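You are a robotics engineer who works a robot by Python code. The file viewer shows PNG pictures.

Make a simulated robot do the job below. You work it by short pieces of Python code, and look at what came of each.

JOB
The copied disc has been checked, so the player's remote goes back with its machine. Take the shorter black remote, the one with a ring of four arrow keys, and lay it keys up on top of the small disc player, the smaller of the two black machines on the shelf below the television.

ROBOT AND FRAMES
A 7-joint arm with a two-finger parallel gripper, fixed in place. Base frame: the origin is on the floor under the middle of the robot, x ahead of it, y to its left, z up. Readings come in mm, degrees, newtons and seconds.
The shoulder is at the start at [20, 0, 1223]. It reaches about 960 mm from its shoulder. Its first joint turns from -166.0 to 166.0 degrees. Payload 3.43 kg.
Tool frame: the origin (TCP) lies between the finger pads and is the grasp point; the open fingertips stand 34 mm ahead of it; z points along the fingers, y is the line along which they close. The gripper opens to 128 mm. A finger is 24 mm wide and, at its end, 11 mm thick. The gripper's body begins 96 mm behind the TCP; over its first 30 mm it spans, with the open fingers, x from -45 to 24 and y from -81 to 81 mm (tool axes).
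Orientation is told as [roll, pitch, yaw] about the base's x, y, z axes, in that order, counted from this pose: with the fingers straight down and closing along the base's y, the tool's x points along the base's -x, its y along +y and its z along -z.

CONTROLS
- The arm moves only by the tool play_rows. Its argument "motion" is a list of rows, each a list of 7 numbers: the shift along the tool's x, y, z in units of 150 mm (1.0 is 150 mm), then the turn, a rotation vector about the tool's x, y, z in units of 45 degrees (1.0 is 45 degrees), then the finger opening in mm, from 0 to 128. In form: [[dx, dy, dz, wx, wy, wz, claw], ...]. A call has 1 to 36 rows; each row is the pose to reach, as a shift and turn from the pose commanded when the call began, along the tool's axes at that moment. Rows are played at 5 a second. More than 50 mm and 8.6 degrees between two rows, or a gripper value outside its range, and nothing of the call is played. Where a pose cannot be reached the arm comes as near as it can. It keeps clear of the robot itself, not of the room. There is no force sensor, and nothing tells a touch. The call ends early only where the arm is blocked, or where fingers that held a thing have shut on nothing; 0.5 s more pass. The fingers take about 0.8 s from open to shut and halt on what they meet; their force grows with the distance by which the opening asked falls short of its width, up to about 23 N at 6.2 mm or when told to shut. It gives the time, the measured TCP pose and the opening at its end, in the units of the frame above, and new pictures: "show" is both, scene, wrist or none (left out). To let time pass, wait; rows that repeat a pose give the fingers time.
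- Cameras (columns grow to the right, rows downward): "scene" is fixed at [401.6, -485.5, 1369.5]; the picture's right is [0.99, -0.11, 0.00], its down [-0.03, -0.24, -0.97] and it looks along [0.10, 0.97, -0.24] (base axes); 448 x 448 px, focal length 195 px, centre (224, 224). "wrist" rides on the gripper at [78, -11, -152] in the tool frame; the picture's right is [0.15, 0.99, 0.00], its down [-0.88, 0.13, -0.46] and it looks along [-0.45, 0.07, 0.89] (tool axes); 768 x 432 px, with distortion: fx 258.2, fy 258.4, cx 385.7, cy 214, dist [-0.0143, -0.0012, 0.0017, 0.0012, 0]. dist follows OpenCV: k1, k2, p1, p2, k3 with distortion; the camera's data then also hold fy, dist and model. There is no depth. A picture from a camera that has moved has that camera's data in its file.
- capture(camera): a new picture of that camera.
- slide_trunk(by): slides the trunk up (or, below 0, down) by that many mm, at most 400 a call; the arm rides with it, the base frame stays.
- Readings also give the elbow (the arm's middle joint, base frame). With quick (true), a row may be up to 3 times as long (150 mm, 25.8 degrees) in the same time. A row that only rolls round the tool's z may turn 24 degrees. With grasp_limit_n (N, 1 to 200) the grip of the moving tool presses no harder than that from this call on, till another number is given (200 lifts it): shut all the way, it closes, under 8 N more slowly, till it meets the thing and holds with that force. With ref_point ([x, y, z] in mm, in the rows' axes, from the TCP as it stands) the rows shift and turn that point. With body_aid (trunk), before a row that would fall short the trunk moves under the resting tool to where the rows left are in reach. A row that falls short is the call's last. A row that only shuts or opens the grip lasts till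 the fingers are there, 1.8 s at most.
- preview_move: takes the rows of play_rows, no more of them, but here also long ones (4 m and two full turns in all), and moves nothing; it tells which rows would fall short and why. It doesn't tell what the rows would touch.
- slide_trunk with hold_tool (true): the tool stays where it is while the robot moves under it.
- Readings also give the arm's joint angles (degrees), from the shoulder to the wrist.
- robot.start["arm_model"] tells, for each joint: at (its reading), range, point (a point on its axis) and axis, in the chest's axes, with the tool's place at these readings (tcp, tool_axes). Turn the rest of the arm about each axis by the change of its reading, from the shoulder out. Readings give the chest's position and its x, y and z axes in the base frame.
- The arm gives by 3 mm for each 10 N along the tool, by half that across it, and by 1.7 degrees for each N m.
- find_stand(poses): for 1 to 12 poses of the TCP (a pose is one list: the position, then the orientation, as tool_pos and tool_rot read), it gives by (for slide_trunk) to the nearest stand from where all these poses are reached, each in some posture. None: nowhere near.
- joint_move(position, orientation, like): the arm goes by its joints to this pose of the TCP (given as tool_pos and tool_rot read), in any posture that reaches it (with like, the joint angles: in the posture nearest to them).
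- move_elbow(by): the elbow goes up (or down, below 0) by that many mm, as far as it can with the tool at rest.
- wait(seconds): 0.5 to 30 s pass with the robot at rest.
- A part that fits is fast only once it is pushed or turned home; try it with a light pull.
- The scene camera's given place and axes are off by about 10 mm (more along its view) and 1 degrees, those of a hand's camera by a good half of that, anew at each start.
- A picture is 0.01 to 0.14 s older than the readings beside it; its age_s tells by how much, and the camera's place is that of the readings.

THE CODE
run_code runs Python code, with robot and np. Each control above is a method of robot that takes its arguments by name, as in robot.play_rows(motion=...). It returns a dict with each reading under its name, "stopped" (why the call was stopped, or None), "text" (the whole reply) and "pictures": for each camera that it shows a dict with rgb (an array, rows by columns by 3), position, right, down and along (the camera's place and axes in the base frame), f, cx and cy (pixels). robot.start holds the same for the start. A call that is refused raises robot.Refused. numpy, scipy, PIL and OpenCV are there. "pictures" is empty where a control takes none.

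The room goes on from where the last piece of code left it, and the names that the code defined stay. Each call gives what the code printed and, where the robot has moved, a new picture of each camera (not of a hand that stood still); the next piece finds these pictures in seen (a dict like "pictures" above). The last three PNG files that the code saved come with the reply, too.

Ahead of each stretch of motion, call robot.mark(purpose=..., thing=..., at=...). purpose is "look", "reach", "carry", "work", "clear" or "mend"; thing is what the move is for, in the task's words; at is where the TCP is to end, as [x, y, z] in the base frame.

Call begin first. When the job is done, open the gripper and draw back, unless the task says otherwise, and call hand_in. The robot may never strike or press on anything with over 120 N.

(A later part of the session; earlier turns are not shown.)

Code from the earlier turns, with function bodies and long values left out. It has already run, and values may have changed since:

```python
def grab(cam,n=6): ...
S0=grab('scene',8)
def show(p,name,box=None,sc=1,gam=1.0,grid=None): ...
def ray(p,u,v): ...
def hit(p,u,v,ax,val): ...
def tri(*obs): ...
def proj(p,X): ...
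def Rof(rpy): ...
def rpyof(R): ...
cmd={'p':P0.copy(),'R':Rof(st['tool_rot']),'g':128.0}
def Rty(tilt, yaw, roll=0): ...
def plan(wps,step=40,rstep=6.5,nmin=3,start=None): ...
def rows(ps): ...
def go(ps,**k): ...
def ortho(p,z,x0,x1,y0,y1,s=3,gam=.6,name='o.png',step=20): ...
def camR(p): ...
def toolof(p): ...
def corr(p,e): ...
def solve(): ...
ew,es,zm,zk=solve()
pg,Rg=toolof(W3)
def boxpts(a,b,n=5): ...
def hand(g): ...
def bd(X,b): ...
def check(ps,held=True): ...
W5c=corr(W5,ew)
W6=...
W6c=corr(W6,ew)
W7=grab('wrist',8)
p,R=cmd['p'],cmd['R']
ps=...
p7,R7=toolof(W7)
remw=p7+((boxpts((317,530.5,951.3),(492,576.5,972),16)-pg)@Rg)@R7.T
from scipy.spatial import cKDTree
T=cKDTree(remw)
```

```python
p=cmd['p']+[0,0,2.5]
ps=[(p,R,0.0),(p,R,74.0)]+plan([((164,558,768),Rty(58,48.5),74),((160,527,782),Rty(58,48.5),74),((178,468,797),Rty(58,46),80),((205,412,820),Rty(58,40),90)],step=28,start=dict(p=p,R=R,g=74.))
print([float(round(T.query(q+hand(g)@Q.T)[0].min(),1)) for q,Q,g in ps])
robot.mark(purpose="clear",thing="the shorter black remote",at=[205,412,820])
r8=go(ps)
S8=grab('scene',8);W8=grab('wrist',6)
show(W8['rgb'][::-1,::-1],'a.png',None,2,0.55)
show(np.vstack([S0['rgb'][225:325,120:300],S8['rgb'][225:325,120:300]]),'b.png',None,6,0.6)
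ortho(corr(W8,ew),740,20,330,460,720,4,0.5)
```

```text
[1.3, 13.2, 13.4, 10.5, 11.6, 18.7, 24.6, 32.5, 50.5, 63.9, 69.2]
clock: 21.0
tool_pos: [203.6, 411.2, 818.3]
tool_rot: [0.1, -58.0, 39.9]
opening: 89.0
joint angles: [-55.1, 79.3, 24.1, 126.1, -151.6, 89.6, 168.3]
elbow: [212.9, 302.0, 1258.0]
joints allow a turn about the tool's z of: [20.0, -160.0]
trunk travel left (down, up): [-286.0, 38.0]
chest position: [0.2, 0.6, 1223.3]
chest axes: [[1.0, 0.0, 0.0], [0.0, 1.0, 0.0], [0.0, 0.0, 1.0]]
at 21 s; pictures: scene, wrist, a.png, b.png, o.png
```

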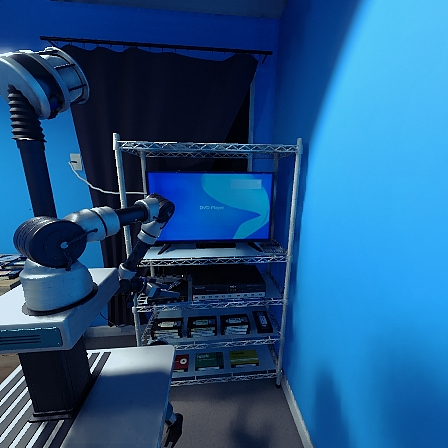

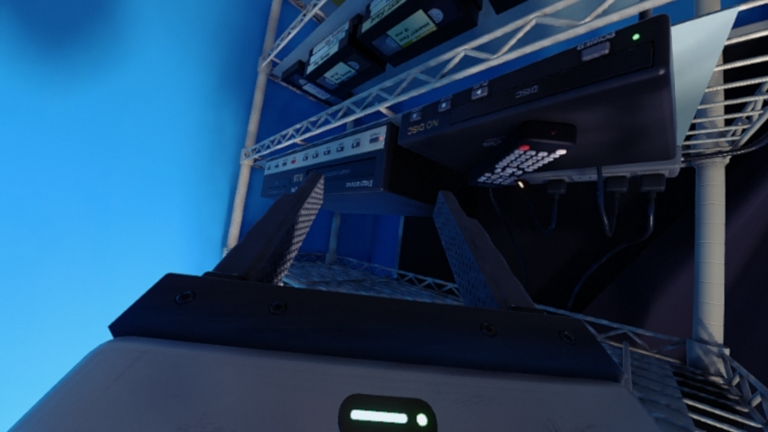

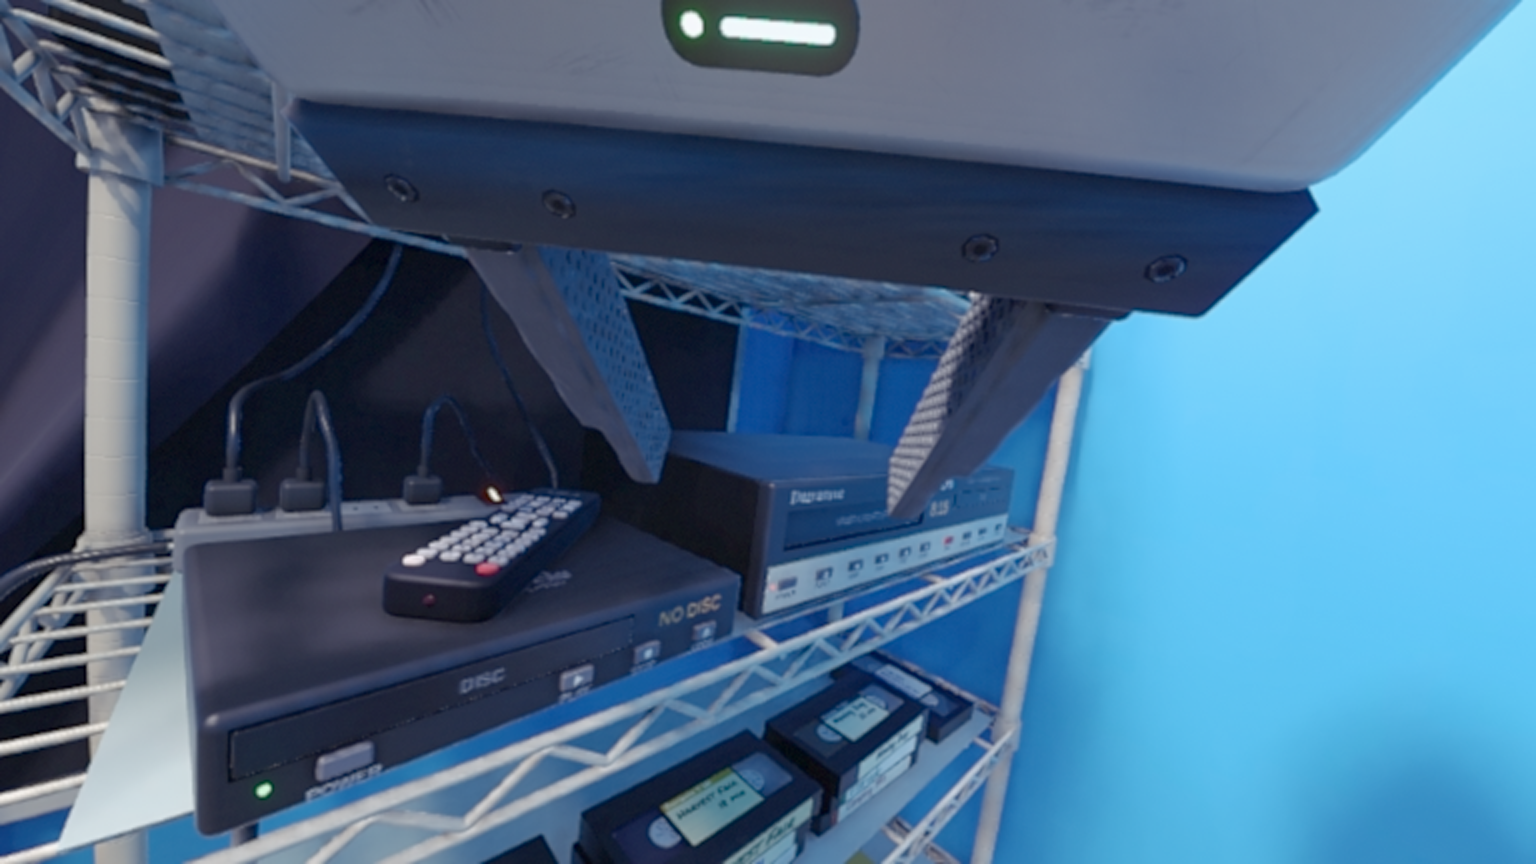

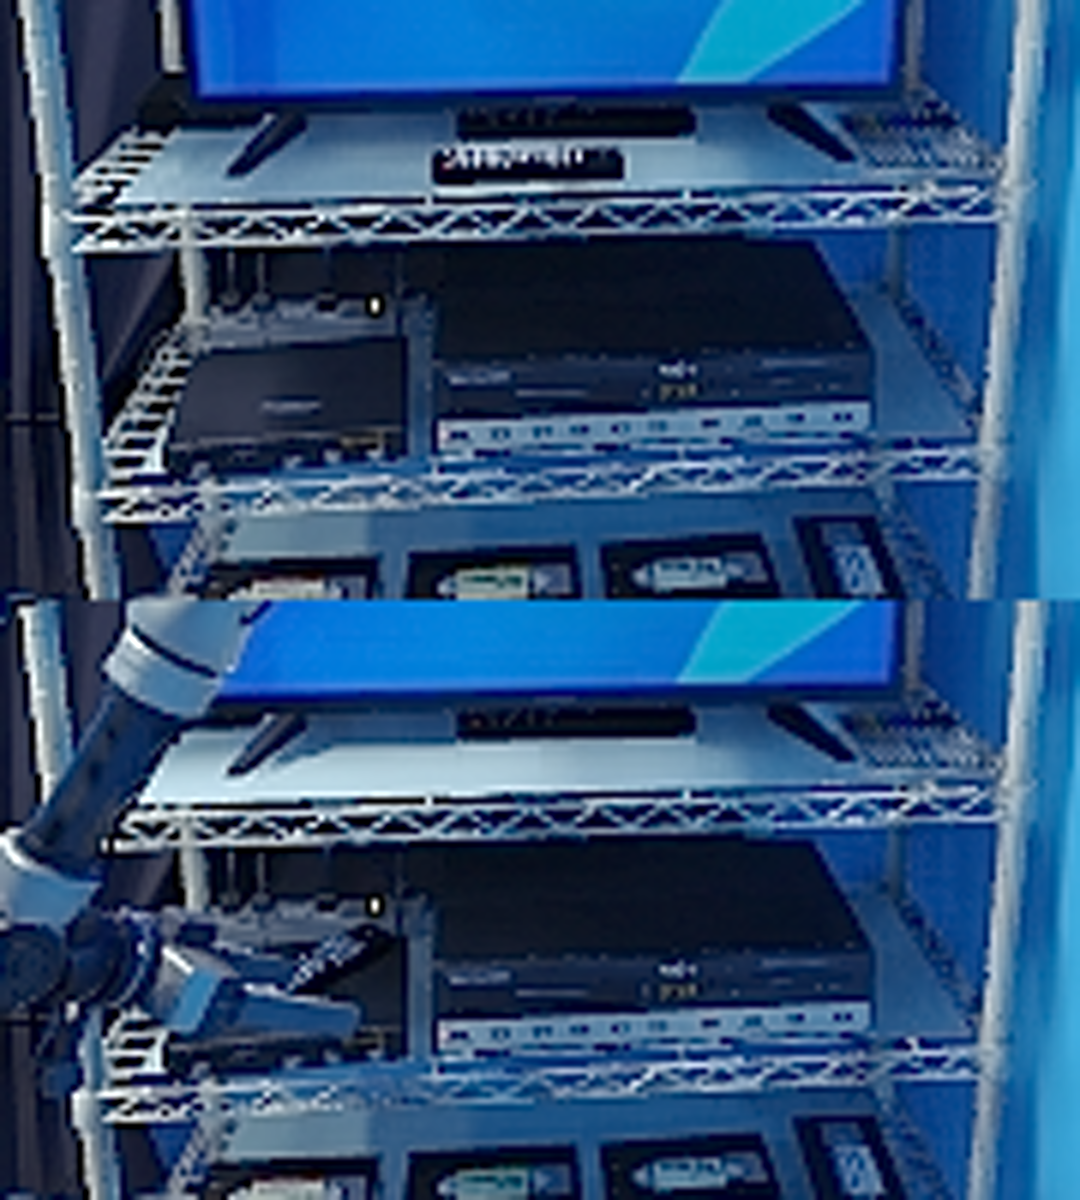

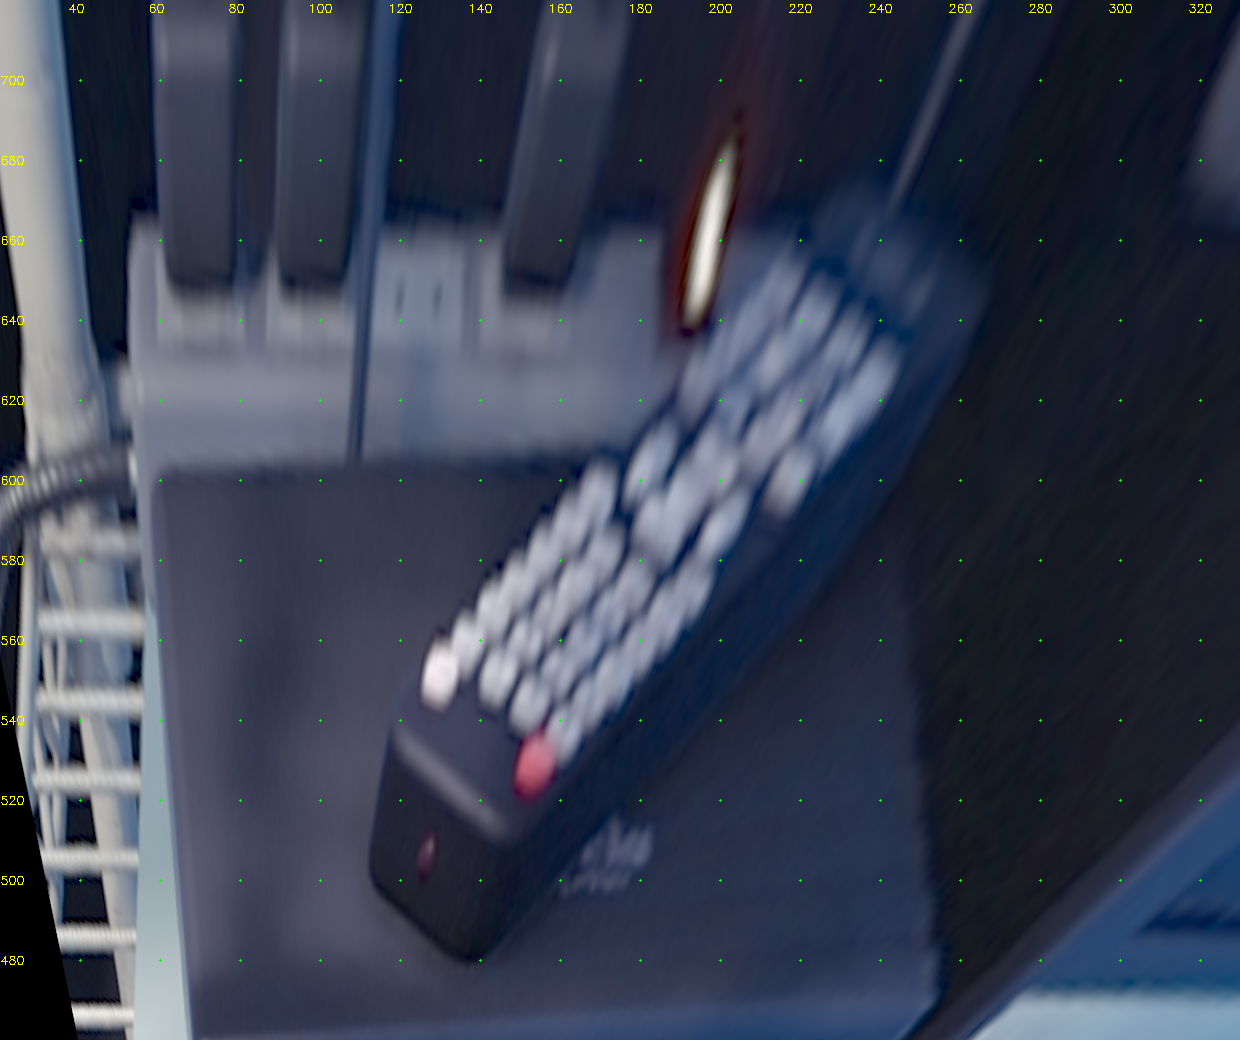

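Request:
hand_in()

```text
Handed in.
```

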